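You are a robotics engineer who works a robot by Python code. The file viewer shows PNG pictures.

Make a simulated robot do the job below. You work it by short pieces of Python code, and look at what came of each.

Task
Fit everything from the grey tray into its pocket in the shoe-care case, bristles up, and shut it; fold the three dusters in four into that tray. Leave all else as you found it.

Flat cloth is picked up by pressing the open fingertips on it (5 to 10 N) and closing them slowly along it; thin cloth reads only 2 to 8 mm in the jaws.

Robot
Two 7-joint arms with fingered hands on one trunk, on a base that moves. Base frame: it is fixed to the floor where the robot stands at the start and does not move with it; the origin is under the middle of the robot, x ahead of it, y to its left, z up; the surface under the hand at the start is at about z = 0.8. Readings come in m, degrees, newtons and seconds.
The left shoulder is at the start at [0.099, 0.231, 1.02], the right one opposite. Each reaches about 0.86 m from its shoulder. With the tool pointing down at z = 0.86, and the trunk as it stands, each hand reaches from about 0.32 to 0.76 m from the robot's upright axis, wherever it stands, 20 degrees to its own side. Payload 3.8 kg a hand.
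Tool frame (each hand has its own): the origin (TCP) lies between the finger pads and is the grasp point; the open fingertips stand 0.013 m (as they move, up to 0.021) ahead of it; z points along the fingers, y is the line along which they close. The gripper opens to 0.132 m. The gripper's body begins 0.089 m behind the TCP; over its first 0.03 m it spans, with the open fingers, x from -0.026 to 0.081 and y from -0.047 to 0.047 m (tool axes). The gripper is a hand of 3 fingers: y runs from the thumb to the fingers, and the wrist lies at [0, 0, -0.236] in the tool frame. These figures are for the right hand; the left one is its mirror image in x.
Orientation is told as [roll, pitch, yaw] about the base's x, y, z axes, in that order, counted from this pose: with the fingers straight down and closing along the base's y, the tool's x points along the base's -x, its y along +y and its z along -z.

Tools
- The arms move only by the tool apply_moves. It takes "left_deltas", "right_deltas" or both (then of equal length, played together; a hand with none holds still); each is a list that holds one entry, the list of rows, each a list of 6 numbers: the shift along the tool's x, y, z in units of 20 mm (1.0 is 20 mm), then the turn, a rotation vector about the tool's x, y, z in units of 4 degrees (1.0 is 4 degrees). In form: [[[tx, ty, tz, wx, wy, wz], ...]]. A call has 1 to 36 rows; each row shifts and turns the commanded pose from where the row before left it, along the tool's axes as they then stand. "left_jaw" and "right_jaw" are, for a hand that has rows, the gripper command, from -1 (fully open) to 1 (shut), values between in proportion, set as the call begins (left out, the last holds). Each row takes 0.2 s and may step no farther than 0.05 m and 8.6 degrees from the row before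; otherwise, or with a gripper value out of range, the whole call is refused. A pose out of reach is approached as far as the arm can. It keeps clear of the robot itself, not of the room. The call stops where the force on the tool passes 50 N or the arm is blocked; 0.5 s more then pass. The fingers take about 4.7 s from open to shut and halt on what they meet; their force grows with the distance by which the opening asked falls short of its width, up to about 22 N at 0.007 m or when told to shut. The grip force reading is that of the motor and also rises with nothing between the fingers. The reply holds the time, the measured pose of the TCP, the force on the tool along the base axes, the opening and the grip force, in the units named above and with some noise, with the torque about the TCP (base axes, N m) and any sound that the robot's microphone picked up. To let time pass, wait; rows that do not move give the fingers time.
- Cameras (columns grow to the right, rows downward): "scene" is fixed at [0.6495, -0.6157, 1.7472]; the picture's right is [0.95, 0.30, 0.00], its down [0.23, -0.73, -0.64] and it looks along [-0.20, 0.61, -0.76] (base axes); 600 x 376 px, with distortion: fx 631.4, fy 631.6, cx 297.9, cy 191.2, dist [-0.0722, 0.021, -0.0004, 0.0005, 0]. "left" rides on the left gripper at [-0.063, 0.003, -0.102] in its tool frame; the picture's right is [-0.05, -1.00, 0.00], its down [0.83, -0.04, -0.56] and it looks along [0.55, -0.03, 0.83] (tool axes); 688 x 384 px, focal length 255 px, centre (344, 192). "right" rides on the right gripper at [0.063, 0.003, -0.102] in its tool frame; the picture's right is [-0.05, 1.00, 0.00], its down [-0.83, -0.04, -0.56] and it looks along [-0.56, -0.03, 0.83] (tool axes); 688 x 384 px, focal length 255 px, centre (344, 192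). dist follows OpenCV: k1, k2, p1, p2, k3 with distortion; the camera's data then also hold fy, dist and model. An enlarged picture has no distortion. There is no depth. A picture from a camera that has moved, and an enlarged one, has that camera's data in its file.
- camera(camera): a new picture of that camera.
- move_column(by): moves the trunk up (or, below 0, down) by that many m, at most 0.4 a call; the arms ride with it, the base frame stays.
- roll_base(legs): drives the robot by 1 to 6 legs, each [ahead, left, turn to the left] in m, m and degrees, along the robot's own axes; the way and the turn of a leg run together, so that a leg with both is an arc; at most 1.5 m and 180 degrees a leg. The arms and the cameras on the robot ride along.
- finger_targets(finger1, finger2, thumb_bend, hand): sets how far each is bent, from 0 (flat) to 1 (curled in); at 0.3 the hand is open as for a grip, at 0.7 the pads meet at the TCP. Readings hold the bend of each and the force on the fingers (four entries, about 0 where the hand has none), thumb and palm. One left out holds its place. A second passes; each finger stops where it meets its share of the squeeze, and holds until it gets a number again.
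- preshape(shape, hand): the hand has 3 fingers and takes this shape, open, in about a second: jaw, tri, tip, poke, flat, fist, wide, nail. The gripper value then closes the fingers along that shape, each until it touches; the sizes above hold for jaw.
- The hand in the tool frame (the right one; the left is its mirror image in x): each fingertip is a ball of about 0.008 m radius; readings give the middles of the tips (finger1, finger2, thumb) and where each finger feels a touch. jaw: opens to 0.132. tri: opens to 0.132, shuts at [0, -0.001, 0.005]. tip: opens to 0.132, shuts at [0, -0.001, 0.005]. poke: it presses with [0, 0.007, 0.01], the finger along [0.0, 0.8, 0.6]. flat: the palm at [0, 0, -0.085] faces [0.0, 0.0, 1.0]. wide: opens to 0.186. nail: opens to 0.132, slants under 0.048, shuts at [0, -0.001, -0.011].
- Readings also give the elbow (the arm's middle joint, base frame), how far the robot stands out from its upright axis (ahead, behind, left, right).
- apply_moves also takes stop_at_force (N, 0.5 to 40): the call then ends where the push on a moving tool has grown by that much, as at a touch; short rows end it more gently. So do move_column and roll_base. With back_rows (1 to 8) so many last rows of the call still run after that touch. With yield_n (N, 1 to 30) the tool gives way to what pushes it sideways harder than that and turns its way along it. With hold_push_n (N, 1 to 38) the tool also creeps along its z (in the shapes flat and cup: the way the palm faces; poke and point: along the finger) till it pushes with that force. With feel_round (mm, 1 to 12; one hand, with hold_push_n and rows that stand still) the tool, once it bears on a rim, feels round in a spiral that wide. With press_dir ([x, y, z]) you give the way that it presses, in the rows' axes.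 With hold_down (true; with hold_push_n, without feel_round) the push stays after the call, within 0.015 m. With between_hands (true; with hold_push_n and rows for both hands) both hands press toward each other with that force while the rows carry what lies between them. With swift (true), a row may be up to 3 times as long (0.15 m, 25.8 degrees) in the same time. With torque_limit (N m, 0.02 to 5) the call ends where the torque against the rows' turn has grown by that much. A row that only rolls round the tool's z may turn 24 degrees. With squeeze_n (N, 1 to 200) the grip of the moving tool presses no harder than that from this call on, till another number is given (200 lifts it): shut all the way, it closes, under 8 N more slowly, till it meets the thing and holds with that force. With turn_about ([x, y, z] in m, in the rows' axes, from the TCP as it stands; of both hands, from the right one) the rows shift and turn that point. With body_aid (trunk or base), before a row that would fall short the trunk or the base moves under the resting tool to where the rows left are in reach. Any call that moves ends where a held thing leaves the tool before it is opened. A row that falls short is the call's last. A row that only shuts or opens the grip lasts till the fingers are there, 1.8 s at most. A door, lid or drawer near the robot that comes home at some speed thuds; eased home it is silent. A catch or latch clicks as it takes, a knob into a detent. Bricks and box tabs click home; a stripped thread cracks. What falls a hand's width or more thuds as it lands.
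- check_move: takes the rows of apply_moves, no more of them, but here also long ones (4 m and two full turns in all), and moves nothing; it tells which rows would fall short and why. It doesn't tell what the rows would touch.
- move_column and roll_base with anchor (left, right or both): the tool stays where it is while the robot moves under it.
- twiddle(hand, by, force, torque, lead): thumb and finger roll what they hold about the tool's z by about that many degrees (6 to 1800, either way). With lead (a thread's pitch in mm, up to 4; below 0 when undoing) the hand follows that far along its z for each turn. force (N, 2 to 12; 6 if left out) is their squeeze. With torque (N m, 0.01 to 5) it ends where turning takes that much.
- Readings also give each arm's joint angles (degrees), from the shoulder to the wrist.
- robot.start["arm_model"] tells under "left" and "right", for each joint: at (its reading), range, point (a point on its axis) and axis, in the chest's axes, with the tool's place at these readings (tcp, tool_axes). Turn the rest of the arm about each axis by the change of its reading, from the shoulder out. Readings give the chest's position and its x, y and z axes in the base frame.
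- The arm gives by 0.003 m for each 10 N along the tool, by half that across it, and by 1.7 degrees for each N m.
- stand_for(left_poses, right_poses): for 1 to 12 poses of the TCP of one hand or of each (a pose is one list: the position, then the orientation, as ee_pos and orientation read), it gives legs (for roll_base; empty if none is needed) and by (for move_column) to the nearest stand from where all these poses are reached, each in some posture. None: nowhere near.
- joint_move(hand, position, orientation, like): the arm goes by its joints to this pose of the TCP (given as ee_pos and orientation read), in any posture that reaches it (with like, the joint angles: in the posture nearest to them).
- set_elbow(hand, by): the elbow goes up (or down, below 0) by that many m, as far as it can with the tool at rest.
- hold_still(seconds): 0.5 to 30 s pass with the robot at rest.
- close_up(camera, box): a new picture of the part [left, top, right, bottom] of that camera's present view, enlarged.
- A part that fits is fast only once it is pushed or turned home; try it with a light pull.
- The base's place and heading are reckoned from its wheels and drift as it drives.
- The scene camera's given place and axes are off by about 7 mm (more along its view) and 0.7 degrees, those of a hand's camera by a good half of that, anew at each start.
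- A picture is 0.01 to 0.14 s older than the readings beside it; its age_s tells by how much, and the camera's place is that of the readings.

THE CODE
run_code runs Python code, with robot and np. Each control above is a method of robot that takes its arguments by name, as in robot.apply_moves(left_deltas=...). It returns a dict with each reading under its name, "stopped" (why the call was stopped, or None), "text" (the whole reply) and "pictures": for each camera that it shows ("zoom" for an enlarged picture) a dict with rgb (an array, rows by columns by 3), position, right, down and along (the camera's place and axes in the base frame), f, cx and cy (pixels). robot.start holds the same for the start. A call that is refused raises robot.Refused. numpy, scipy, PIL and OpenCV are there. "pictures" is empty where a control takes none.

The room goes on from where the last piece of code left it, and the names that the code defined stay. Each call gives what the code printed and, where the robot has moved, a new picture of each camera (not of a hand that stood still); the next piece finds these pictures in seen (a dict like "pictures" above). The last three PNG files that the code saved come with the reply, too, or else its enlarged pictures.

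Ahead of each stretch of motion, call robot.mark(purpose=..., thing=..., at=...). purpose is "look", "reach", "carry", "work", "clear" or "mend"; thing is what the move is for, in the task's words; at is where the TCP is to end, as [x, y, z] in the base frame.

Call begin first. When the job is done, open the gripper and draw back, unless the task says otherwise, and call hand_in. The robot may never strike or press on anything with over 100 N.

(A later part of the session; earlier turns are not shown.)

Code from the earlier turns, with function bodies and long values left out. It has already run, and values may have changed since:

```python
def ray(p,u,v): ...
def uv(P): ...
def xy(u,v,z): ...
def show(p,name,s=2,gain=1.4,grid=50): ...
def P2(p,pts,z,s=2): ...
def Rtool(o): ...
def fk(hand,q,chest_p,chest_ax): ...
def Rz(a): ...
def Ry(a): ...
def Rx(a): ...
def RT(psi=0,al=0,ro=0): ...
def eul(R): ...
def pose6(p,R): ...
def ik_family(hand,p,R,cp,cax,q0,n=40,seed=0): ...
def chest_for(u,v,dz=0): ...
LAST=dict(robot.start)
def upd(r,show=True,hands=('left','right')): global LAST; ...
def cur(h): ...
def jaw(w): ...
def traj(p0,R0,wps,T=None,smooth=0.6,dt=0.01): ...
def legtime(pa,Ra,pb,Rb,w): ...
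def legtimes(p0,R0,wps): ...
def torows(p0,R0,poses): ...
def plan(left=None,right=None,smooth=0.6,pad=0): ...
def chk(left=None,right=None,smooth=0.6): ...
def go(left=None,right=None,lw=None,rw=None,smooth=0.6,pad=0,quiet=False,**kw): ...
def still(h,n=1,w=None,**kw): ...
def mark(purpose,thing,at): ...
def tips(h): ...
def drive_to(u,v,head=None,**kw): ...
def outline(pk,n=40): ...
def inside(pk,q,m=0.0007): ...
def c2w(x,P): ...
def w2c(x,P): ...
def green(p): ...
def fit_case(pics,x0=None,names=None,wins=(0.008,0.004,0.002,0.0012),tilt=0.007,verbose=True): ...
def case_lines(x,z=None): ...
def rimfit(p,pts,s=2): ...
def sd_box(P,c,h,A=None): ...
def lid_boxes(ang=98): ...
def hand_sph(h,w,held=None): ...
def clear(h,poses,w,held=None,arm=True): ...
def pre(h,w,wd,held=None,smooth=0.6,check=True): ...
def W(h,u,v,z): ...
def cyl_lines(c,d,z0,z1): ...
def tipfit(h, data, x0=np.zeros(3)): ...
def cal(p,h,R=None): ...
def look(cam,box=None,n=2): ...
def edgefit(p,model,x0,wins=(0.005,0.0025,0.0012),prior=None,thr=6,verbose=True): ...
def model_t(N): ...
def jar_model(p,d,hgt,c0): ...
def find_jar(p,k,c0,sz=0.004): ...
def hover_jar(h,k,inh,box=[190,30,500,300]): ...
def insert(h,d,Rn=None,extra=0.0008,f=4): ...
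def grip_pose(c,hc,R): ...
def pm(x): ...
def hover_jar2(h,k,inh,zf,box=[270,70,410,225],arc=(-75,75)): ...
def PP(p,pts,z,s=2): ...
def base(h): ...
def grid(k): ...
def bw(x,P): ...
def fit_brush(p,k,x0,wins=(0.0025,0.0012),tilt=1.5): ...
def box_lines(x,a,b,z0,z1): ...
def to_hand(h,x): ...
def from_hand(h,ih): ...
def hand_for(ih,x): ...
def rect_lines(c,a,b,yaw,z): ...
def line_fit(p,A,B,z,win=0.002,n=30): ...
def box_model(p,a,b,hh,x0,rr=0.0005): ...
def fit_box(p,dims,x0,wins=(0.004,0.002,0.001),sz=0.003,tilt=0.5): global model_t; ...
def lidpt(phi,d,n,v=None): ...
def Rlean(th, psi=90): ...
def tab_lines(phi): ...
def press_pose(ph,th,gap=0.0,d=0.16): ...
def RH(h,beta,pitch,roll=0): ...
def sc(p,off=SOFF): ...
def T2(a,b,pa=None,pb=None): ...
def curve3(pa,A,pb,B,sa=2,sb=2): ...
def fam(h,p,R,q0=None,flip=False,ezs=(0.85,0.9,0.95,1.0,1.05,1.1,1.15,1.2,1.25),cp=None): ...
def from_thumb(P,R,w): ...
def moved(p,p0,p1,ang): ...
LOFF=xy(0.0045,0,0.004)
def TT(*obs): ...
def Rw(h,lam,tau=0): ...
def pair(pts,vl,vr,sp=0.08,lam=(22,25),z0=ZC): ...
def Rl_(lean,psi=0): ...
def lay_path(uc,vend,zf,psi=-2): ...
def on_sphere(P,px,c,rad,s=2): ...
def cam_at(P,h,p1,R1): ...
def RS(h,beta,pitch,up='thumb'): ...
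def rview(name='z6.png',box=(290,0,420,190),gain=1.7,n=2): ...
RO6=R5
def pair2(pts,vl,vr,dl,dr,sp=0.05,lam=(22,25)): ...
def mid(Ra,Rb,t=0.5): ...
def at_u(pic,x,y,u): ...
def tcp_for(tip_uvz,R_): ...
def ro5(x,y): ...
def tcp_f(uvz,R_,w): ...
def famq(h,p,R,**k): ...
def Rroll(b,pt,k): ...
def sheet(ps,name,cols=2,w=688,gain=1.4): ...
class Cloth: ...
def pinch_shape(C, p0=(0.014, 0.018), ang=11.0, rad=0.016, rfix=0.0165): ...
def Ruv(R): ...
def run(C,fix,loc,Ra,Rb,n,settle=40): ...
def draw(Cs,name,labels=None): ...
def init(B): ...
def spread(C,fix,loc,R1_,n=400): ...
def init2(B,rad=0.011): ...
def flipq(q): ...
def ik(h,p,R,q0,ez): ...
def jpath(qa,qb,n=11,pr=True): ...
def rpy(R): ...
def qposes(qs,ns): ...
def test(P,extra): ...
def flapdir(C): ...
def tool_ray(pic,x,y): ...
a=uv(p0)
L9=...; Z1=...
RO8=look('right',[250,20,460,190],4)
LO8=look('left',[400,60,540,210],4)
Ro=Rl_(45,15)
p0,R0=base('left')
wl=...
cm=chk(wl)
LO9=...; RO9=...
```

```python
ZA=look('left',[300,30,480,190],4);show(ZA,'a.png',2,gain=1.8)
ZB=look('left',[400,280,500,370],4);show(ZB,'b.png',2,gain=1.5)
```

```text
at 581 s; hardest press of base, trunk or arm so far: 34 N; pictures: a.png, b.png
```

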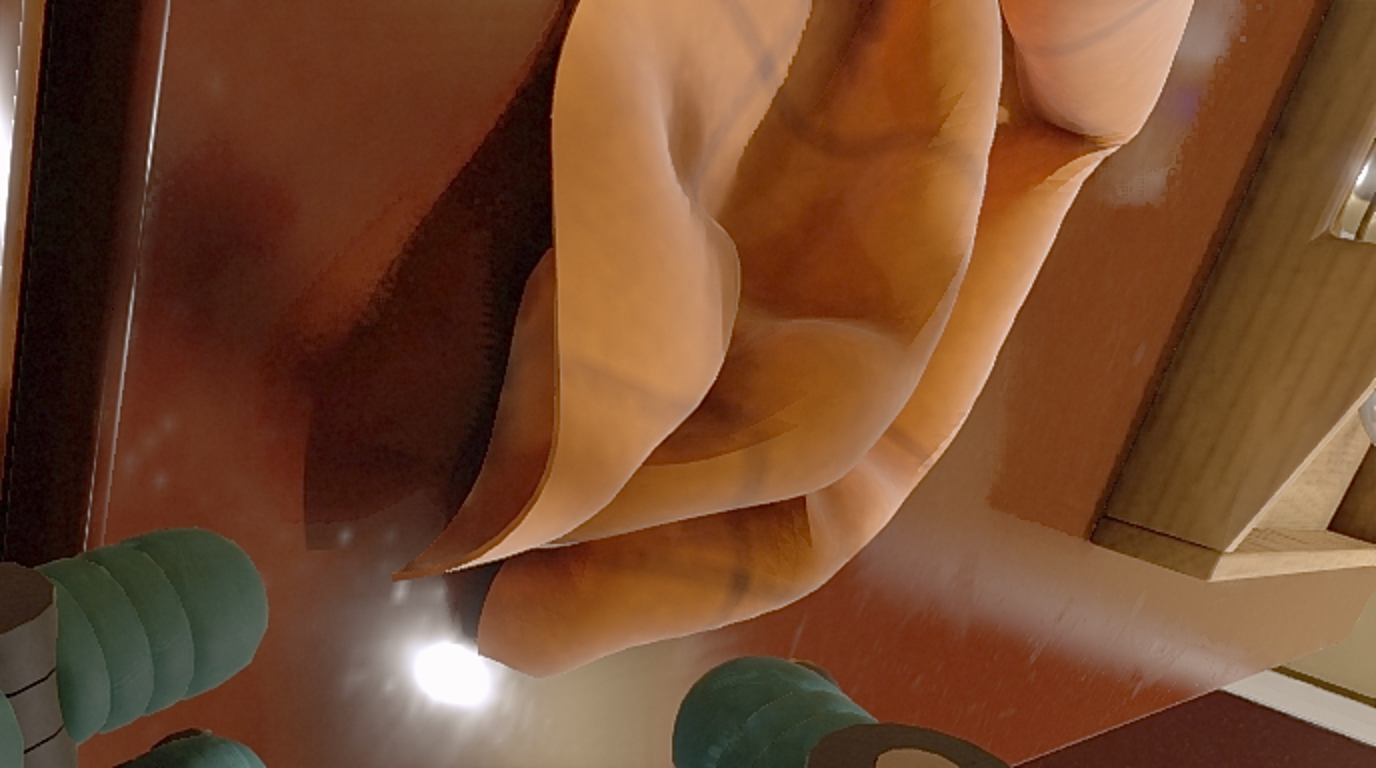

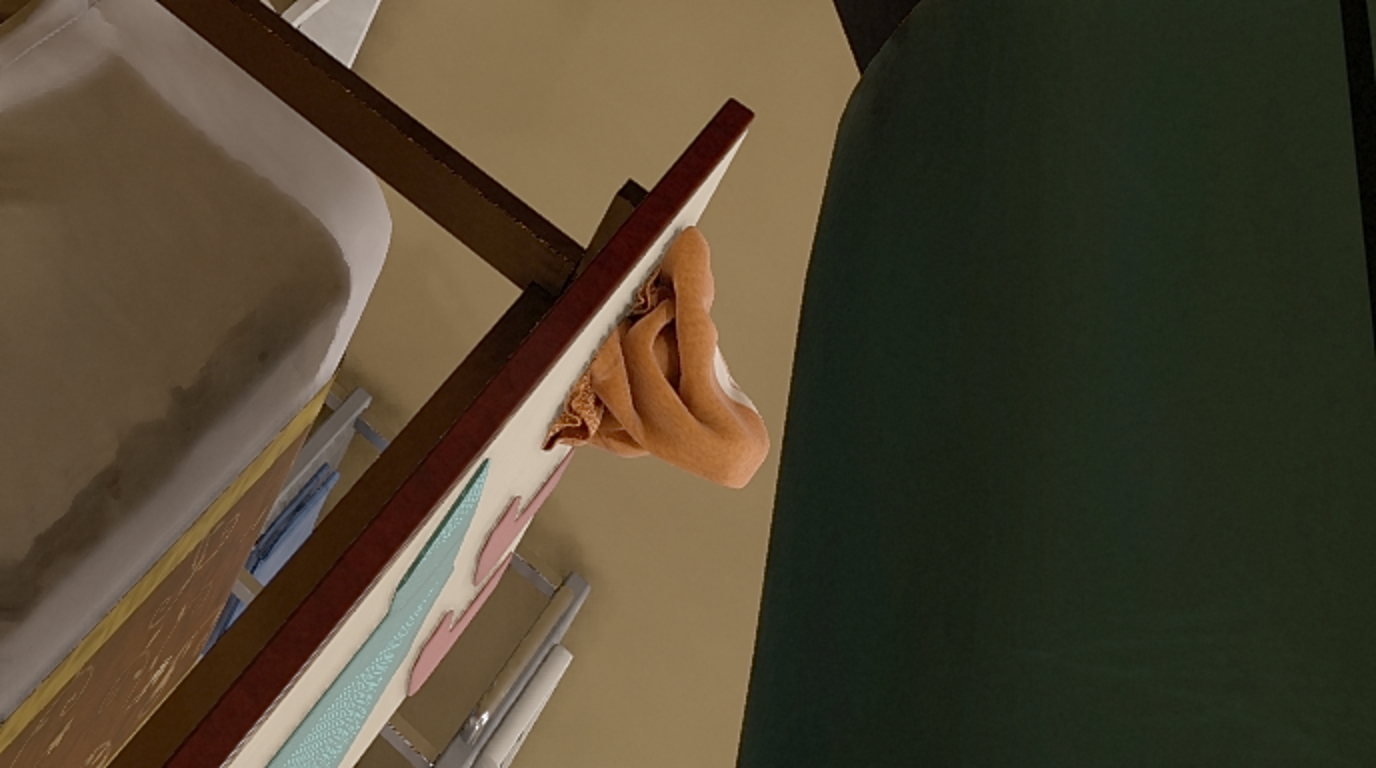

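```python
p,R=cur('left')
def offs(q,o):
    q=dict(q);q['position']=np.array(q['position'])+o;return q
RO9l=offs(RO9,LOFF)
print('corner',TT((ZA,394,577),(RO9l,351,237)))
print('A stripe',TT((ZA,560,362),(RO9l,472,181)))
print('ridge stripe',TT((ZA,695,405),(RO9l,495,262)))
print('second ridge stripe',TT((ZA,752,506),(RO9l,492,366)))
print('corner 3v',TT((ZA,394,577),(RO9l,351,237),(offs(RO6,LOFF),0,0)) if False else '')
for z in (0.80,0.805,0.81): print(z,P2(ZA,[(470,500),(495,430),(512,340),(553,248)],z).round(4).tolist())
print('table edge',P2(LO9,[(570,0),(540,280),(503,535)],0.799).round(4).tolist(),P2(LO9,[(505,0),(488,290)],0.805).round(4).tolist())
print([np.round(uv(t),4) for t in tips('left')])
```

```text
corner (array([ 0.4874, -0.335 ,  0.8145]), [0.0046, 0.0046], array([0.0182, 0.0108, 0.0708]))
A stripe (array([ 0.5236, -0.3427,  0.8291]), [0.0043, 0.0043], array([-0.0149, -0.0113,  0.0721]))
ridge stripe (array([ 0.5205, -0.3658,  0.8375]), [0.0054, 0.0054], array([-0.0061, -0.0325,  0.0814]))
second ridge stripe (array([ 0.5069, -0.3886,  0.8394]), [0.0047, 0.0047], array([ 0.0127, -0.0471,  0.0932]))
corner 3v 
0.8 [[0.5003, -0.3646, 0.8], [0.5124, -0.3667, 0.8], [0.5271, -0.3657, 0.8], [0.5422, -0.3704, 0.8]]
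0.805 [[0.5016, -0.3588, 0.805], [0.5134, -0.3609, 0.805], [0.5275, -0.3599, 0.805], [0.5421, -0.3644, 0.805]]
0.81 [[0.503, -0.3531, 0.81], [0.5143, -0.3551, 0.81], [0.528, -0.3541, 0.81], [0.5419, -0.3585, 0.81]]
table edge [[0.5702, -0.2949, 0.799], [0.4945, -0.296, 0.799], [0.3907, -0.2931, 0.799]] [[0.563, -0.2741, 0.805], [0.4933, -0.2756, 0.805]]
[array([ 0.5022, -0.2708,  0.8492]), array([ 0.4783, -0.277 ,  0.8492]), array([ 0.5002, -0.3117,  0.89  ])]
at 581 s; hardest press of base, trunk or arm so far: 34 N; pictures: none, as the robot has not moved
```

```python
def proj(q,X,s=2):
    d=X-np.array(q['position']);z=d@np.array(q['along'])
    return np.array([q['cx']+q['f']*(d@np.array(q['right']))/z,q['cy']+q['f']*(d@np.array(q['down']))/z])*s
RZ=look('right',[250,0,340,50],4);show(RZ,'b.png',2,gain=1.8)
for t in tips('left'): print(proj(RZ,t),proj(offs(RZ,LOFF),t))
print('table2 edge from right',P2(RO9,[(5,288),(250,138),(475,5)],0.795).round(4).tolist())
print('table2 corner from left',P2(LO9,[(503,535)],0.799),P2(LO9,[(503,535)],0.795))
print('left-only A stripe',TT((ZA,560,362),(LO8,500,610)))
print('mid stripe',TT((LO9,763,10),(LO8,533,402),(RO9,728,180)))
```

```text
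[157.5554 -92.6012] [123.0316 -23.8038]
[-89.6282 175.4815] [-119.833   239.2376]
[228.531  172.5973] [187.6184 246.6319]
table2 edge from right [[0.3796, -0.2922, 0.795], [0.4643, -0.2911, 0.795], [0.5379, -0.2912, 0.795]]
table2 corner from left [[ 0.3907 -0.2931  0.799 ]] [[ 0.3865 -0.2956  0.795 ]]
left-only A stripe (array([ 0.5271, -0.3519,  0.8219]), [0.0, 0.0], array([-0.0161, -0.0132,  0.084 ]))
mid stripe (array([ 0.5873, -0.3683,  0.8025]), [0.005, 0.0047, 0.0092], array([-0.0702, -0.0214,  0.1196]))
at 581 s; hardest press of base, trunk or arm so far: 34 N; pictures: b.png
```

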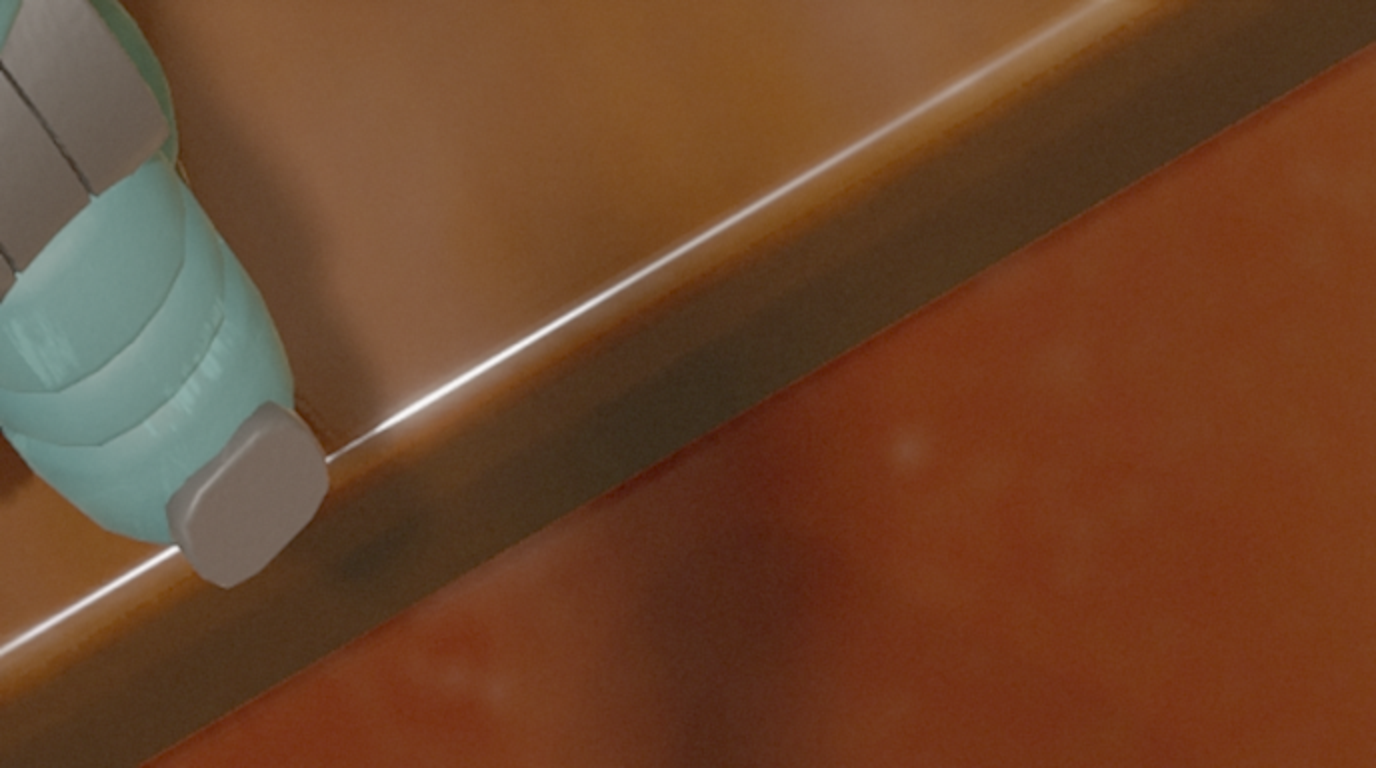

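```python
Tt=tips('left')[2]
o,d=ray(offs(RZ,LOFF),175/2,420/2);d=d/np.linalg.norm(d)
dl=(Tt-o)-((Tt-o)@d)*d;print('shift',np.round(uv(dl),4))
RO9m=offs(RO9,LOFF+dl)
print('corner',TT((ZA,394,577),(RO9m,351,237)))
print('A stripe',TT((ZA,560,362),(RO9m,472,181)))
print('ridge stripe',TT((ZA,695,405),(RO9m,495,262)))
print('second ridge stripe',TT((ZA,752,506),(RO9m,492,366)))
print('mid stripe',TT((LO9,763,10),(RO9m,728,180)))
print('table corner',TT((LO9,503,535),(RO9m,5,288)))
print('edge B',curve3(RO9m,[(351,237),(368,262),(390,283),(412,297),(430,303)],ZA,[(420,557),(445,530),(470,497),(487,455)]))
print('edge A',curve3(RO9m,[(351,237),(385,203),(420,184),(472,181),(540,184),(600,188),(660,185)],ZA,[(470,557),(520,512),(550,450),(560,362),(556,250),(556,100)]))
```

```text
shift [0.0059 0.0064 0.003 ]
corner (array([ 0.4915, -0.3291,  0.8201]), [0.0026, 0.0026], array([0.0127, 0.0101, 0.0635]))
A stripe (array([ 0.5267, -0.3368,  0.8339]), [0.0016, 0.0016], array([-0.0194, -0.0112,  0.0652]))
ridge stripe (array([ 0.5237, -0.3595,  0.8415]), [0.0027, 0.0027], array([-0.0108, -0.0316,  0.0748]))
second ridge stripe (array([ 0.5104, -0.382 ,  0.843 ]), [0.0022, 0.0022], array([ 0.0077, -0.0457,  0.0868]))
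mid stripe (array([ 0.5892, -0.3607,  0.8091]), [0.0007, 0.0007], array([-0.074 , -0.0212,  0.1101]))
table corner (array([ 0.3935, -0.289 ,  0.8049]), [0.0027, 0.0027], array([0.0975, 0.0658, 0.0297]))
edge B [[ 0.4938 -0.3441  0.8104  0.      2.55  ]
 [ 0.4979 -0.3492  0.8097  0.      3.68  ]
 [ 0.5015 -0.3513  0.8114  0.0046  4.    ]
 [ 0.505  -0.352   0.8123  0.0114  4.    ]]
edge A [[ 0.5012 -0.3303  0.8322  0.      0.9   ]
 [ 0.5091 -0.3322  0.8373  0.      1.63  ]
 [ 0.5176 -0.3346  0.8377  0.      2.38  ]
 [ 0.5282 -0.3381  0.8329  0.      3.2   ]
 [ 0.5415 -0.3426  0.824   0.0001  4.04  ]
 [ 0.56   -0.3489  0.8123  0.0001  5.28  ]]
at 581 s; hardest press of base, trunk or arm so far: 34 N; pictures: none, as the robot has not moved
```

```python
o1,d1=ray(ZA,394/2,577/2);o2,d2=ray(ZA,305/2,548/2)
for z in (0.810,0.814,0.818,0.822):
    X=o1+d1*(z-o1[2])/d1[2];t=((X-o2)[:2]@d2[:2])/(d2[:2]@d2[:2]);Y=o2+d2*t
    print(np.round(uv(X),4),np.round(uv(Y),4),'table',round((X[2]+Y[2])/2,4))
print('mid stripe left only',TT((LO9,763,10),(LO8,533,402)))
print('ridge',TT((ZA,752,506),(LO8,600,632)))
print('cross',TT((ZA,768,68),(LO8,612,423)))
```

```text
[ 0.4904 -0.3397  0.81  ] [ 0.4884 -0.3389  0.7894] table 0.7997
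[ 0.4919 -0.3355  0.814 ] [ 0.4899 -0.3348  0.7941] table 0.804
[ 0.4934 -0.3313  0.818 ] [ 0.4915 -0.3306  0.7987] table 0.8084
[ 0.4949 -0.3271  0.822 ] [ 0.493  -0.3264  0.8033] table 0.8127
mid stripe left only (array([ 0.5923, -0.368 ,  0.8038]), [0.0006, 0.0006], array([-0.0751, -0.023 ,  0.1194]))
ridge (array([ 0.5109, -0.3938,  0.8365]), [0.0, 0.0], array([ 0.0102, -0.0493,  0.0995]))
cross (array([ 0.5779, -0.4059,  0.8094]), [0.002, 0.002], array([-0.0517, -0.0505,  0.1387]))
at 581 s; hardest press of base, trunk or arm so far: 34 N; pictures: none, as the robot has not moved
```

```python
Ro=Rl_(55,8);fm=np.array([0,0.028,0.005])
def tf(u,v,z,R_=None,f=None): return xy(u,v,z)-(Ro if R_ is None else R_)@(fm if f is None else f)
print(LAST['left_fingertips'])
w1=[(tf(0.511,-0.308,0.828),Ro,0.05,25)]
cm=chk(w1+[(tf(0.512,-0.313,0.803),Ro,0.02)])
if cm['text'].startswith('every row'):
    mark('reach','orange duster (corner)',tf(0.512,-0.313,0.81))
    go(w1)
    go([(tf(0.512,-0.313,0.803),Ro,0.012)],stop_at_force=2.5,smooth=0.1)
    print([np.round(uv(t),4) for t in tips('left')])
    LO10=look('left',[250,20,520,210],3);show(LO10,'a.png',2,gain=1.8)
    RO10=look('right',[250,20,380,110],3);show(RO10,'b.png',2,gain=1.5)
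```

```text
[[-0.0122, 0.0276, 0.0049], [0.0125, 0.0276, 0.005], [0.0001, -0.0289, 0.0036]]
14 rows: every row is in reach
left fingertips at the last pose, as now bent (base frame): [[0.572, -0.212, 0.803], [0.549, -0.22, 0.803], [0.571, -0.246, 0.85]]
t=582.4 stopped=None
  left uv [ 0.5127 -0.3196  0.8537] ro/al/psi [-55.3  -0.2   8.4] F [-1.3, 0.3, 0.0] w 0.0399 gf 0.1 ff [0.0, 0.1, 0.0, 0.0, 0.1, 0.0] elb [0.497 0.151 1.096] q [ 138   28  -98  102 -124   19   55]
  TEXT: left joints allow a turn about the tool's z of: [280.0, -190.0] | hardest press of base, trunk or arm so far: 34 N | stops so far: 1
t=584.7 stopped=stopped in row 9 (left hand): the force on the tool changed by as much as was asked; the commanded pose now lies on the row's line, as far along as the tool got
  left uv [ 0.5133 -0.3227  0.8397] ro/al/psi [-54.7  -0.2   7.9] F [-1.3, 0.3, 1.8] w 0.0388 gf 0.0 ff [1.1, 0.8, 0.1, 0.0, 0.0, 0.0] elb [0.496 0.144 1.091] q [ 137   26 -100  100 -125   18   55]
  TEXT: left joints allow a turn about the tool's z of: [270.0, -200.0] | hardest press of base, trunk or arm so far: 34 N | stops so far: 1 | stopped in row 9 (left hand): the force on the tool changed by as much as was asked; the commanded pose now lies on the row's line, as far along as the tool got
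[array([ 0.524 , -0.31  ,  0.8146]), array([ 0.5006, -0.3131,  0.8131]), array([ 0.5158, -0.3421,  0.8612])]
at 585 s; hardest press of base, trunk or arm so far: 34 N; pictures: scene, left, a.png, b.png
```

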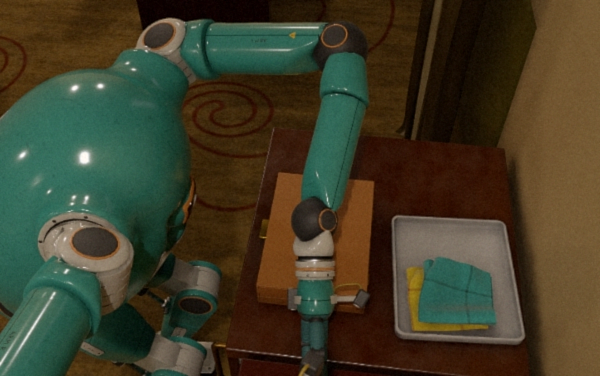

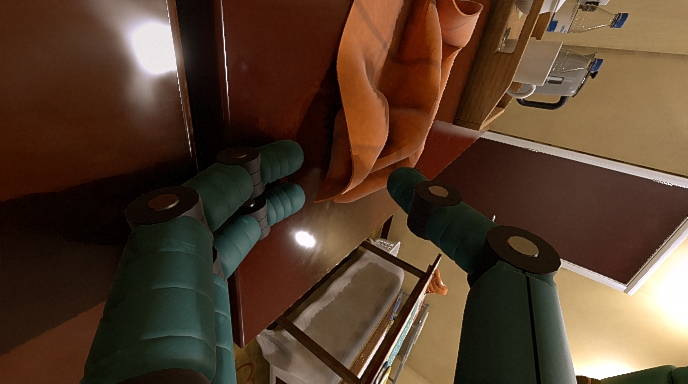

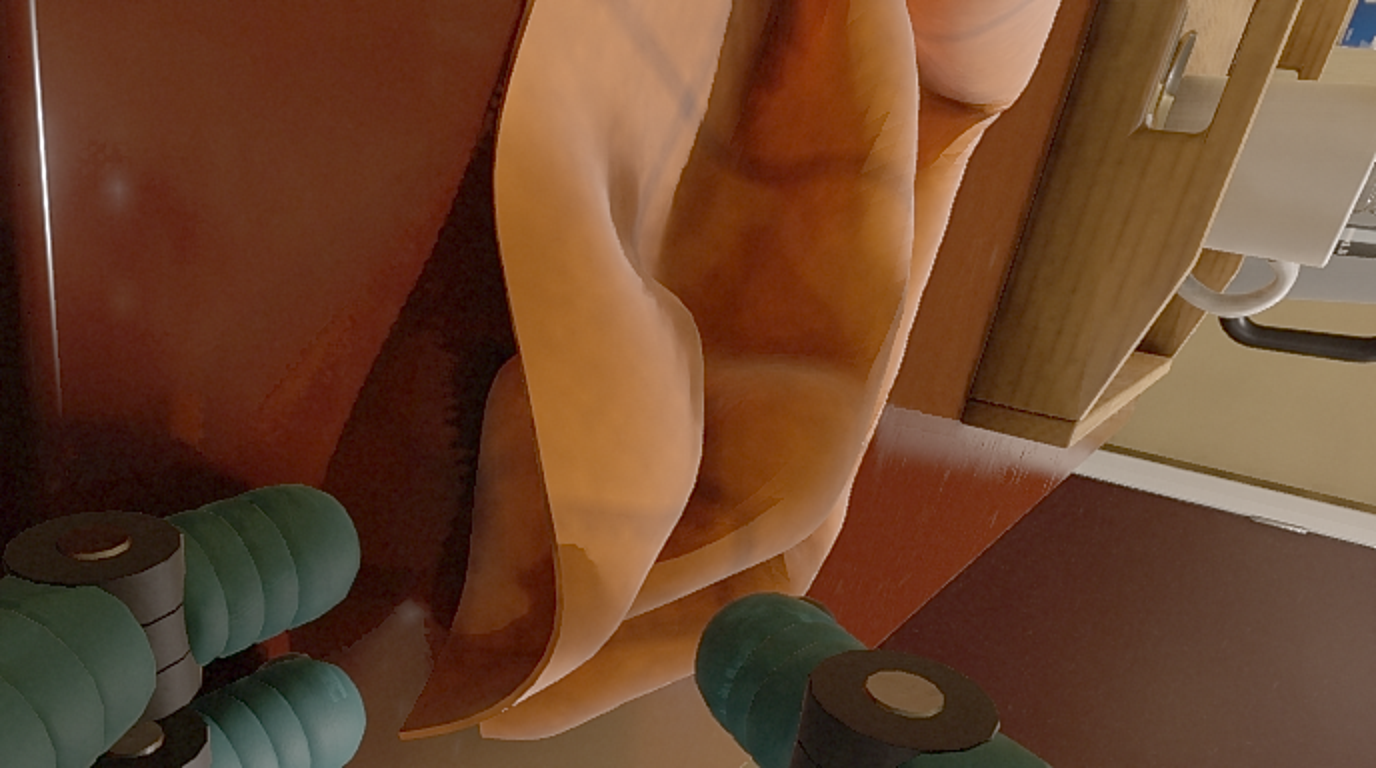

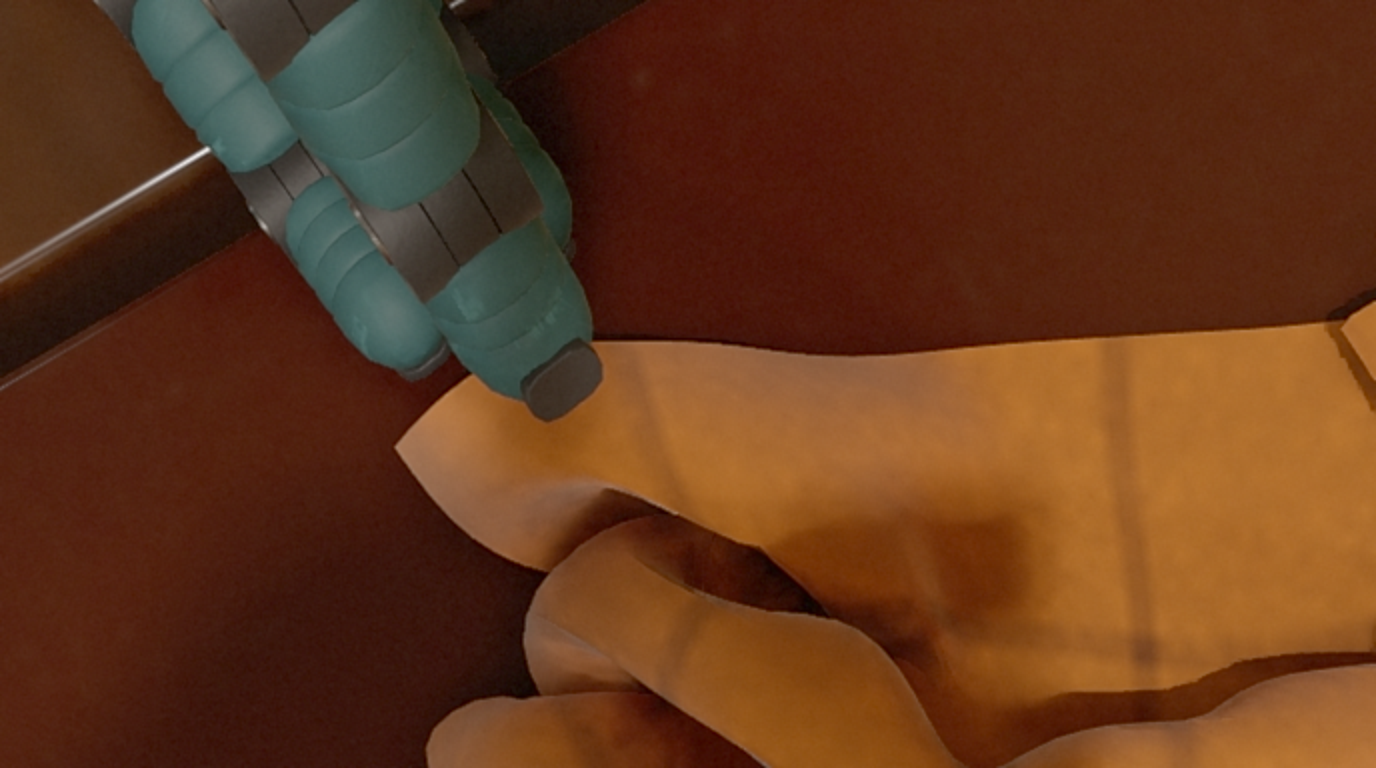

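```python
p,R=cur('left')
print('corner',TT((ZA,394,577),(LO10,400,737)),TT((LO10,400,737),(offs(RO10,LOFF+dl),395,447)))
print('A stripe',TT((ZA,560,362),(LO10,550,505)),TT((LO10,550,505),(offs(RO10,LOFF+dl),630,341)))
print('ridge',TT((ZA,695,405),(LO10,678,520)))
print('second ridge stripe',TT((ZA,752,506),(LO10,745,562)))
print('edge A',curve3(ZA,[(394,577),(470,557),(520,512),(550,450),(560,362),(556,250),(556,100)],LO10,[(470,722),(520,690),(553,630),(556,560),(540,440),(520,350)]))
print('edge B',P2(LO10,[(450,635),(468,560),(480,450),(495,375),(520,353)],0.807))
```

```text
corner (array([ 0.4929, -0.3318,  0.8168]), [0.0005, 0.0005], array([0.0215, 0.015 , 0.0183])) (array([ 0.4914, -0.3291,  0.8181]), [0.0027, 0.0027], array([0.0226, 0.0156, 0.0152]))
A stripe (array([ 0.5276, -0.3436,  0.8283]), [0.0003, 0.0003], array([-0.0113, -0.0037,  0.0251])) (array([ 0.5279, -0.3369,  0.8319]), [0.0018, 0.0018], array([-0.0125, -0.0029,  0.0177]))
ridge (array([ 0.5255, -0.3624,  0.8386]), [0.0011, 0.0011], array([-0.0066, -0.0228,  0.0341]))
second ridge stripe (array([ 0.5113, -0.3929,  0.8374]), [0.0004, 0.0004], array([ 0.0116, -0.0382,  0.0579]))
edge A [[ 0.4986 -0.3336  0.8265  0.0001  0.78  ]
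 [ 0.5053 -0.335   0.8326  0.0001  1.63  ]
 [ 0.514  -0.3373  0.8348  0.      2.65  ]
 [ 0.5211 -0.3423  0.8308  0.      3.41  ]
 [ 0.5335 -0.3494  0.8214  0.      4.43  ]
 [ 0.5425 -0.3586  0.8104  0.0001  5.04  ]]
edge B [[ 0.4985 -0.3538  0.807 ]
 [ 0.5105 -0.3565  0.807 ]
 [ 0.5277 -0.3564  0.807 ]
 [ 0.5384 -0.3581  0.807 ]
 [ 0.5412 -0.3638  0.807 ]]
at 585 s; hardest press of base, trunk or arm so far: 34 N; pictures: none, as the robot has not moved
```

```python
w1=[(tf(0.515,-0.322,0.8165),Ro,0.03),(tf(0.5175,-0.343,0.8165),Ro,0.03),(tf(0.5155,-0.350,0.826),Ro,0.025),(tf(0.512,-0.353,0.834),Ro,0.02)]
cm=chk(w1)
if cm['text'].startswith('every row'):
    mark('reach','orange duster (corner)',w1[-1][0])
    go(w1,smooth=0.3)
    print([np.round(uv(t),4) for t in tips('left')])
    LO11=look('left',[200,40,500,260],3);show(LO11,'a.png',2,gain=1.8)
    RO11=look('right',[250,20,380,110],3);show(RO11,'b.png',2,gain=1.5)
```

```text
14 rows: every row is in reach
left fingertips at the last pose, as now bent (base frame): [[0.579, -0.252, 0.835], [0.556, -0.259, 0.834], [0.578, -0.285, 0.882]]
t=587.6 stopped=None
  left uv [ 0.5138 -0.3653  0.8602] ro/al/psi [-55.2   0.3   8. ] F [-1.1, 0.5, -0.2] w 0.0399 gf 0.1 ff [0.0, 0.0, 0.0, 0.0, 0.0, 0.0] elb [0.481 0.103 1.112] q [ 142   20 -101   92 -115   14   51]
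  TEXT: left joints allow a turn about the tool's z of: [280.0, -190.0] | hardest press of base, trunk or arm so far: 34 N | stops so far: 1
[array([ 0.5237, -0.3514,  0.834 ]), array([ 0.5008, -0.3542,  0.834 ]), array([ 0.5165, -0.3845,  0.8819])]
at 588 s; hardest press of base, trunk or arm so far: 34 N; pictures: scene, left, a.png, b.png
```

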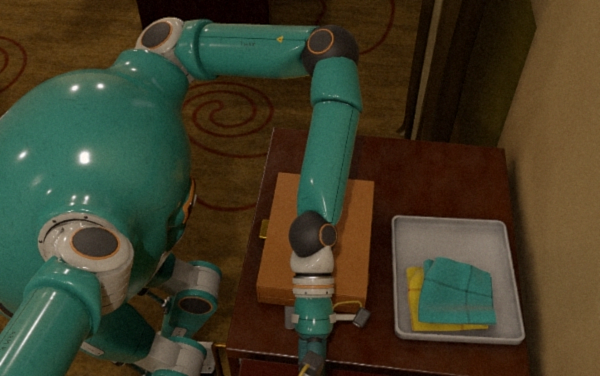

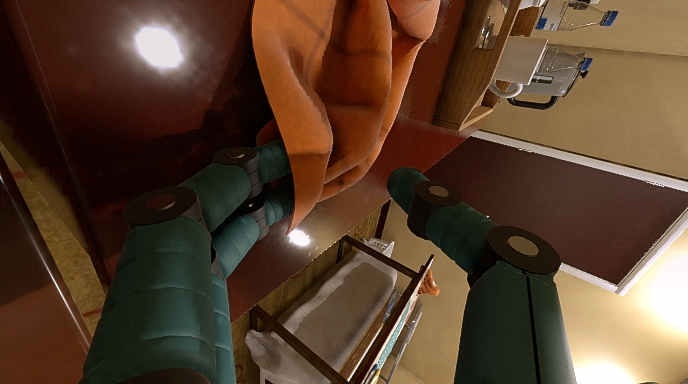

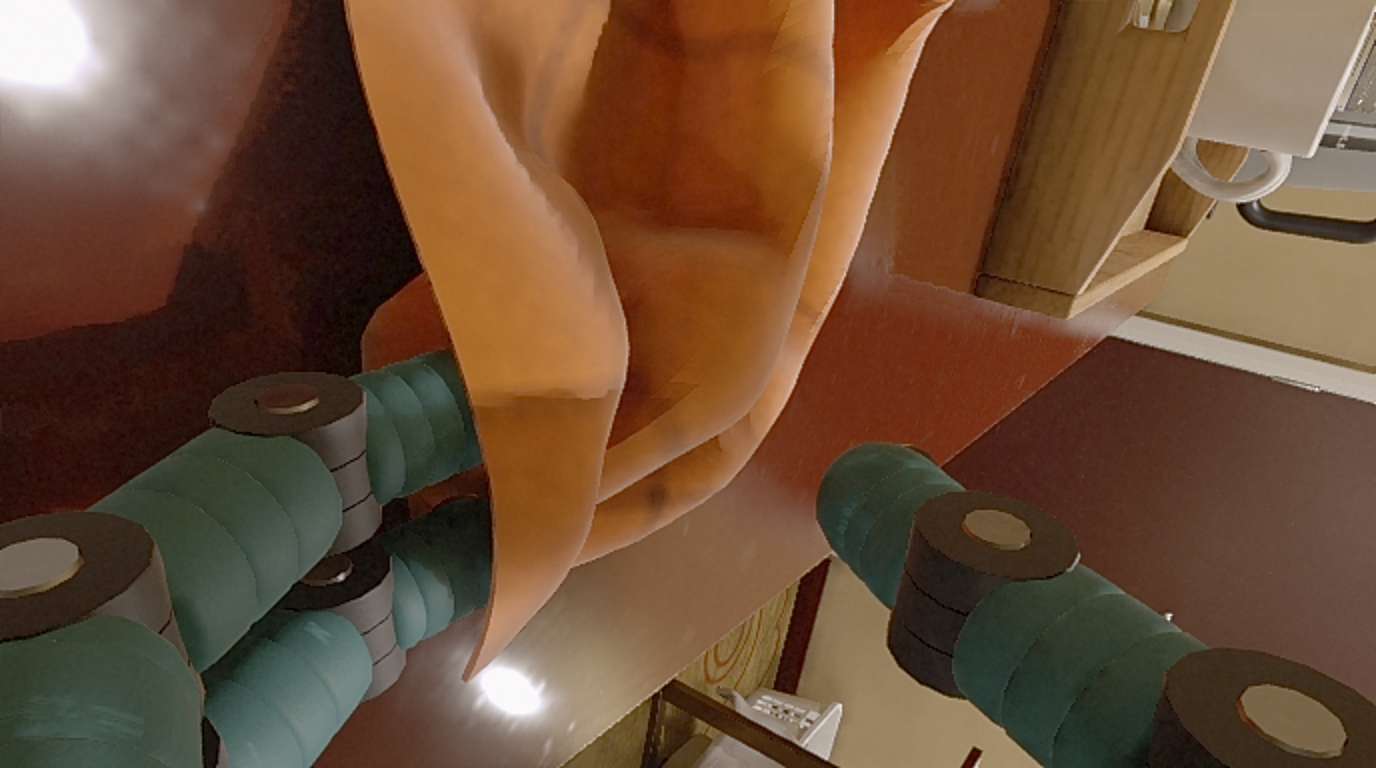

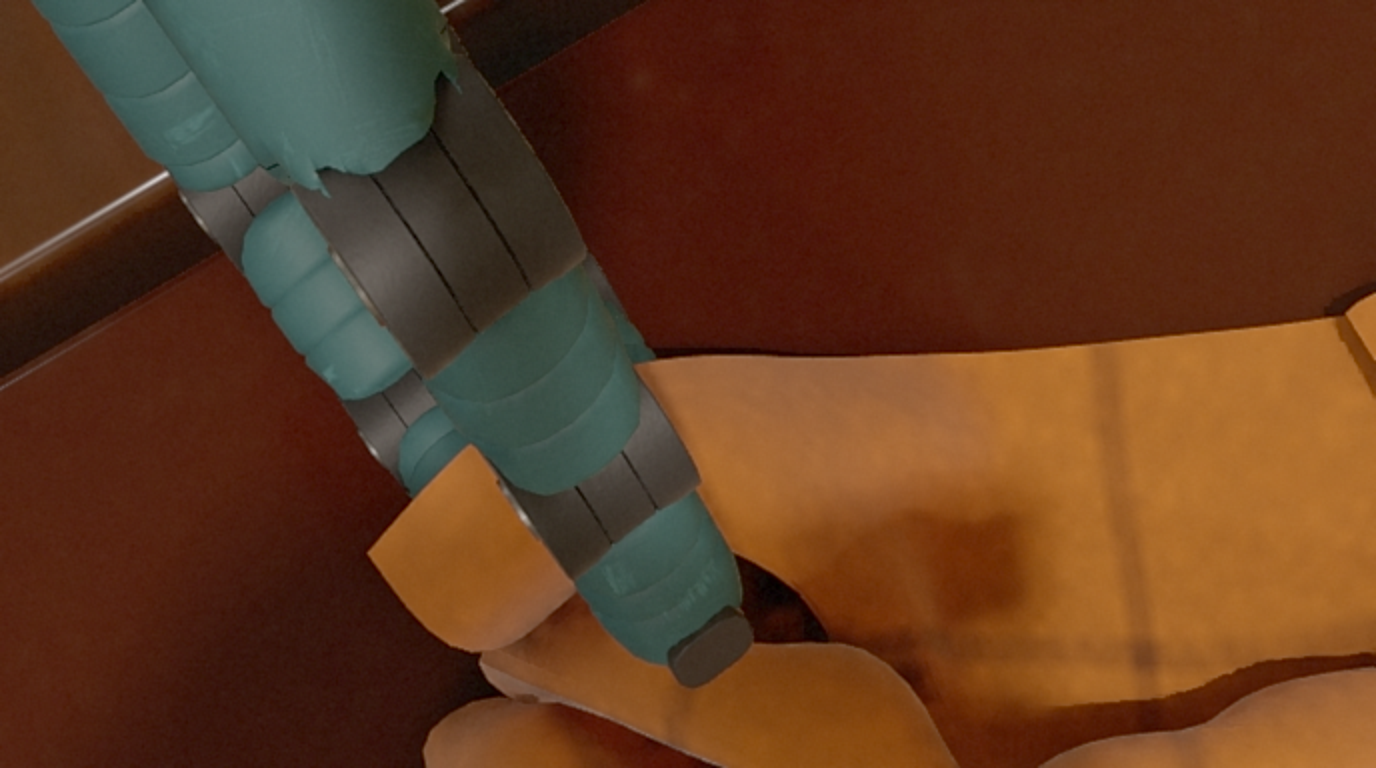

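```python
p,R=cur('left')
print('corner',TT((LO11,467,680),(offs(RO11,LOFF+dl),368,553)))
wl=[(xy(0.5115,-0.3635,0.860),Ro,0.005)]
mark('work','orange duster (pinch the corner)',wl[-1][0])
go(wl,lw=0.0,smooth=0.2,pad=6,squeeze_n=13)
LO11=look('left',[200,40,500,260],3);show(LO11,'a.png',2,gain=1.8)
RO11=look('right',[250,20,380,110],3);show(RO11,'b.png',2,gain=1.5)
```

```text
corner (array([ 0.4836, -0.3485,  0.8415]), [0.0026, 0.0026], array([ 0.0275,  0.0273, -0.0063]))
t=589.8 stopped=None
  left uv [ 0.512  -0.3635  0.8598] ro/al/psi [-55.2  -0.2   8. ] F [-1.3, 0.7, -0.3] w 0.0 gf 13.4 ff [0.0, 0.1, 0.1, 0.1, 0.1, 0.1] elb [0.483 0.104 1.109] q [ 142   20 -100   93 -116   16   52]
  TEXT: left joints allow a turn about the tool's z of: [280.0, -190.0] | hardest press of base, trunk or arm so far: 34 N | stops so far: 1
at 590 s; hardest press of base, trunk or arm so far: 34 N; pictures: scene, left, a.png, b.png
```

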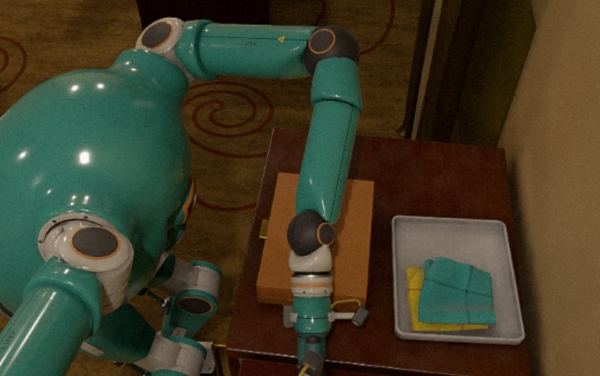

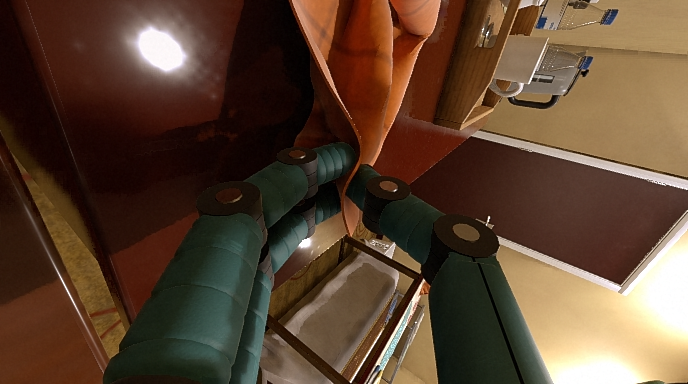

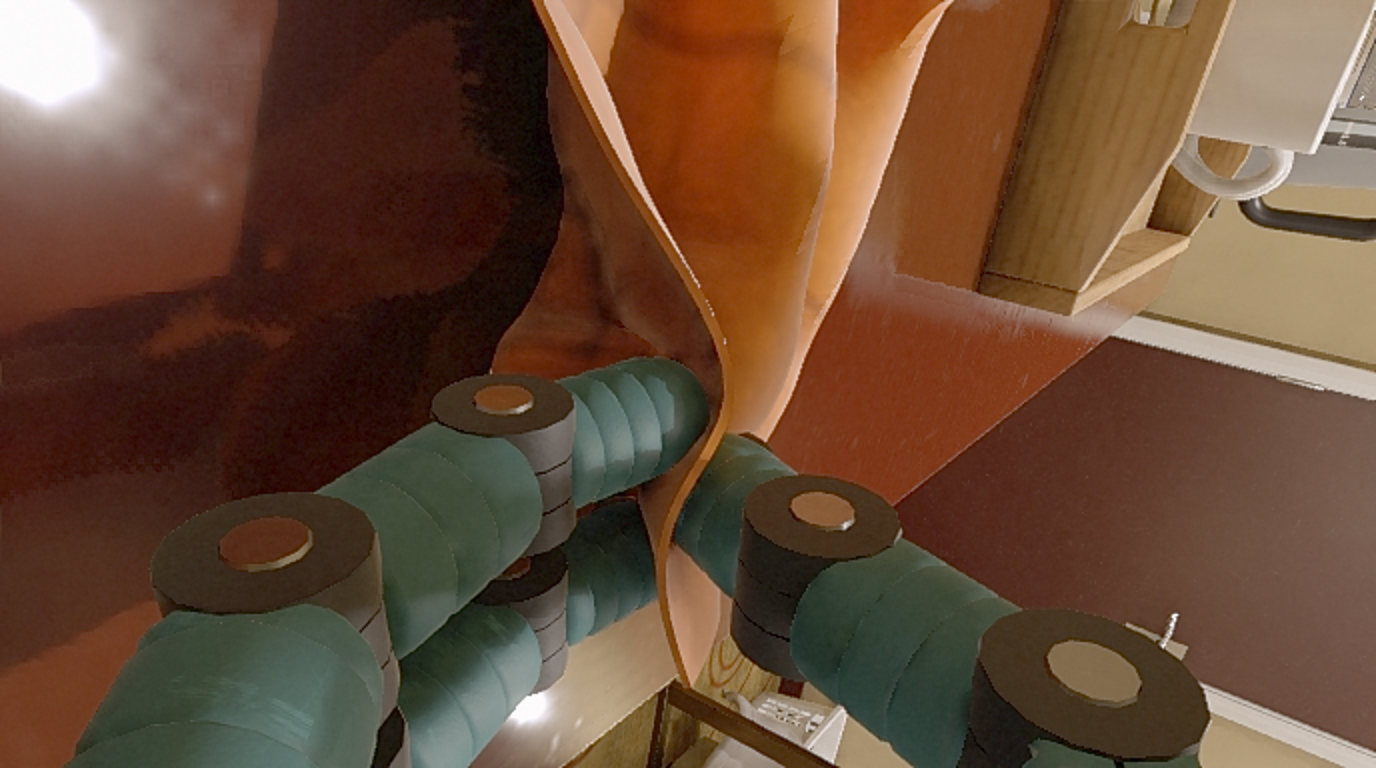

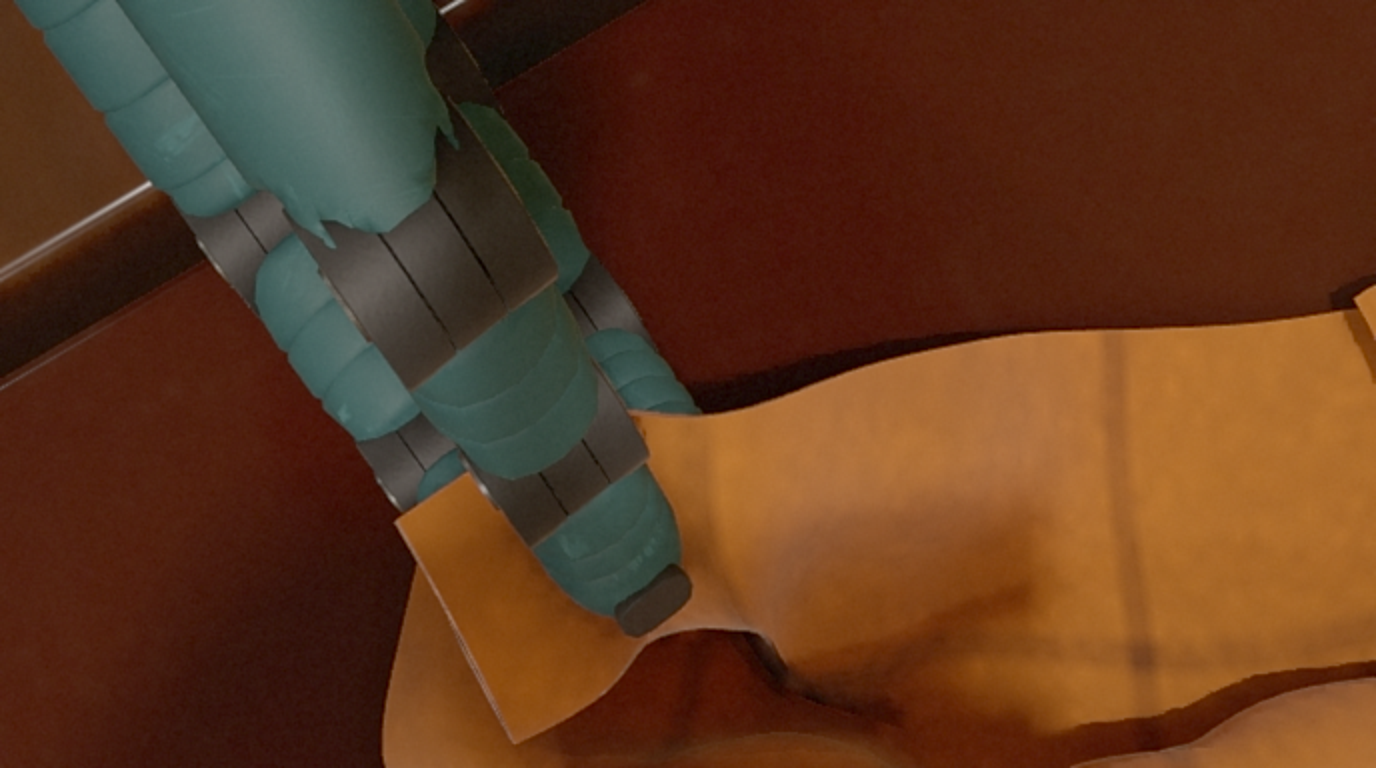

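```python
Rh=Rl_(35,0);Rt=RH('right',75,8)
pr,Rr0=base('right')
wl=[(xy(0.515,-0.355,0.90),Ro,0.06),(xy(0.52,-0.31,1.02),mid(Ro,Rh,0.4),0.10),(xy(0.512,-0.24,1.155),mid(Ro,Rh,0.75),0.11),(xy(0.508,-0.13,1.225),Rh,0.10),(xy(0.505,-0.04,1.235),Rh,0.07)]
wr=[(xy(0.50,-0.48,1.035),mid(Rr0,Rt,0.08),0.06),(xy(0.50,-0.48,1.05),mid(Rr0,Rt,0.3),0.1),(xy(0.505,-0.45,1.07),mid(Rr0,Rt,0.6),0.1),(xy(0.52,-0.36,1.08),mid(Rr0,Rt,0.88),0.1),(xy(0.53,-0.27,1.08),Rt,0.07)]
for w in wr: print(np.round(uv(w[0]),2));print(famq('right',w[0],w[1]),end='')
cm=chk(wl,wr)
```

```text
[ 0.5  -0.48  1.03]
    [ 170  120 -104   94  -56  106 -136] [ 0.21 -0.59  1.07]
    [ 128  121  -70   93  -48  100 -141] [ 0.19 -0.59  1.1 ]
    [  86  128  -41   92  -36   92 -150] [ 0.17 -0.57  1.15]
    [  66  137  -35   91  -23   86 -162] [ 0.16 -0.53  1.2 ]
    [  54  145  -36   90  -11   83 -172] [ 0.17 -0.5   1.24]
[ 0.5  -0.48  1.05]
    [ 170  123 -104   89  -47  103 -141] [ 0.2  -0.6   1.06]
    [ 125  123  -71   89  -36   96 -149] [ 0.18 -0.59  1.1 ]
    [  88  129  -49   87  -23   90 -160] [ 0.16 -0.57  1.15]
    [  66  137  -42   86   -9   87 -172] [ 0.16 -0.53  1.2 ]
[ 0.5  -0.45  1.07]
    [ 164  126 -104   90  -31   93 -147] [ 0.18 -0.6   1.05]
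    [ 121  126  -76   90  -18   88 -158] [ 0.16 -0.59  1.1 ]
    [  88  131  -56   89   -4   86 -170] [ 0.16 -0.57  1.15]
[ 0.52 -0.36  1.08]
    [ 170  129 -116  104  -20   73 -151] [ 0.18 -0.6   1.03]
    [ 156  127 -107  105  -15   71 -155] [ 0.17 -0.6   1.05]
    [ 119  127  -80  105   -1   70 -167] [ 0.16 -0.59  1.1 ]
    [ 104  128  -70  105    5   70 -172] [ 0.16 -0.58  1.12]
[ 0.53 -0.27  1.08]
    [ 165  124 -119  117  -10   53 -159] [ 0.19 -0.6   1.05]
    [ 121  122  -82  118    6   52 -172] [ 0.19 -0.59  1.1 ]
33 rows: every row is in reach
left fingertips at the last pose, as now bent (base frame): [[0.516, 0.052, 1.229], [0.492, 0.049, 1.227], [0.506, 0.043, 1.236]]
right fingertips at the last pose, as now bent (base frame): [[0.586, -0.164, 1.091], [0.586, -0.167, 1.067], [0.552, -0.164, 1.079]]
at 590 s; hardest press of base, trunk or arm so far: 34 N; pictures: scene
```

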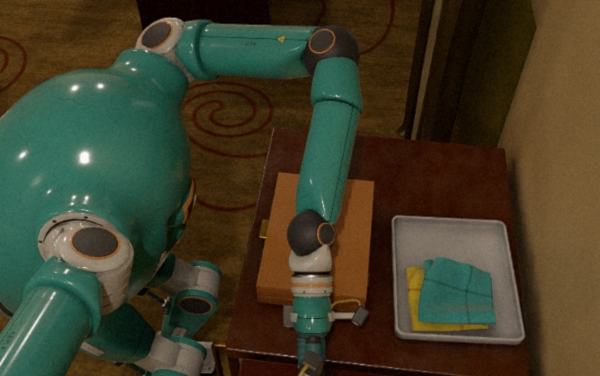

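```python
mark('carry','orange duster',wl[-1][0])
go(wl,wr,rw=0.024,pad=3)
RA=look('right',None,2);show(RA,'b.png',2,gain=1.6)
LA=look('left',None,2);show(LA,'a.png',2,gain=1.6)
SA=sc(look('scene',[230,60,470,330],2),off=(0.010,-0.003,0.005));show(SA,'c.png',2,gain=1.5)
```

```text
t=597.1 stopped=None
  left uv [ 0.5047 -0.041   1.2356] ro/al/psi [-34.8   0.3  -0.2] F [-1.0, 0.3, -0.4] w 0.0 gf 12.4 ff [0.0, 0.0, 0.0, 0.0, 0.0, 0.1] elb [0.415 0.291 1.223] q [157  56 -60  75 -46  97 -14]
  right uv [ 0.5298 -0.2701  1.08  ] ro/al/psi [  -0.7   81.7 -105.8] F [0.4, -0.3, 0.2] w 0.0222 gf 0.2 ff [0.0, 0.1, 0.0, 0.1, 0.0, 0.1] elb [ 0.185 -0.588  1.099] q [ 120  122  -81  118    6   52 -172]
  TEXT: left joints allow a turn about the tool's z of: [170.0, -190.0] | right joints allow a turn about the tool's z of: [360.0, 0.0] | hardest press of base, trunk or arm so far: 34 N | stops so far: 1
at 599 s; hardest press of base, trunk or arm so far: 34 N; pictures: scene, right, left, b.png, a.png, c.png
```

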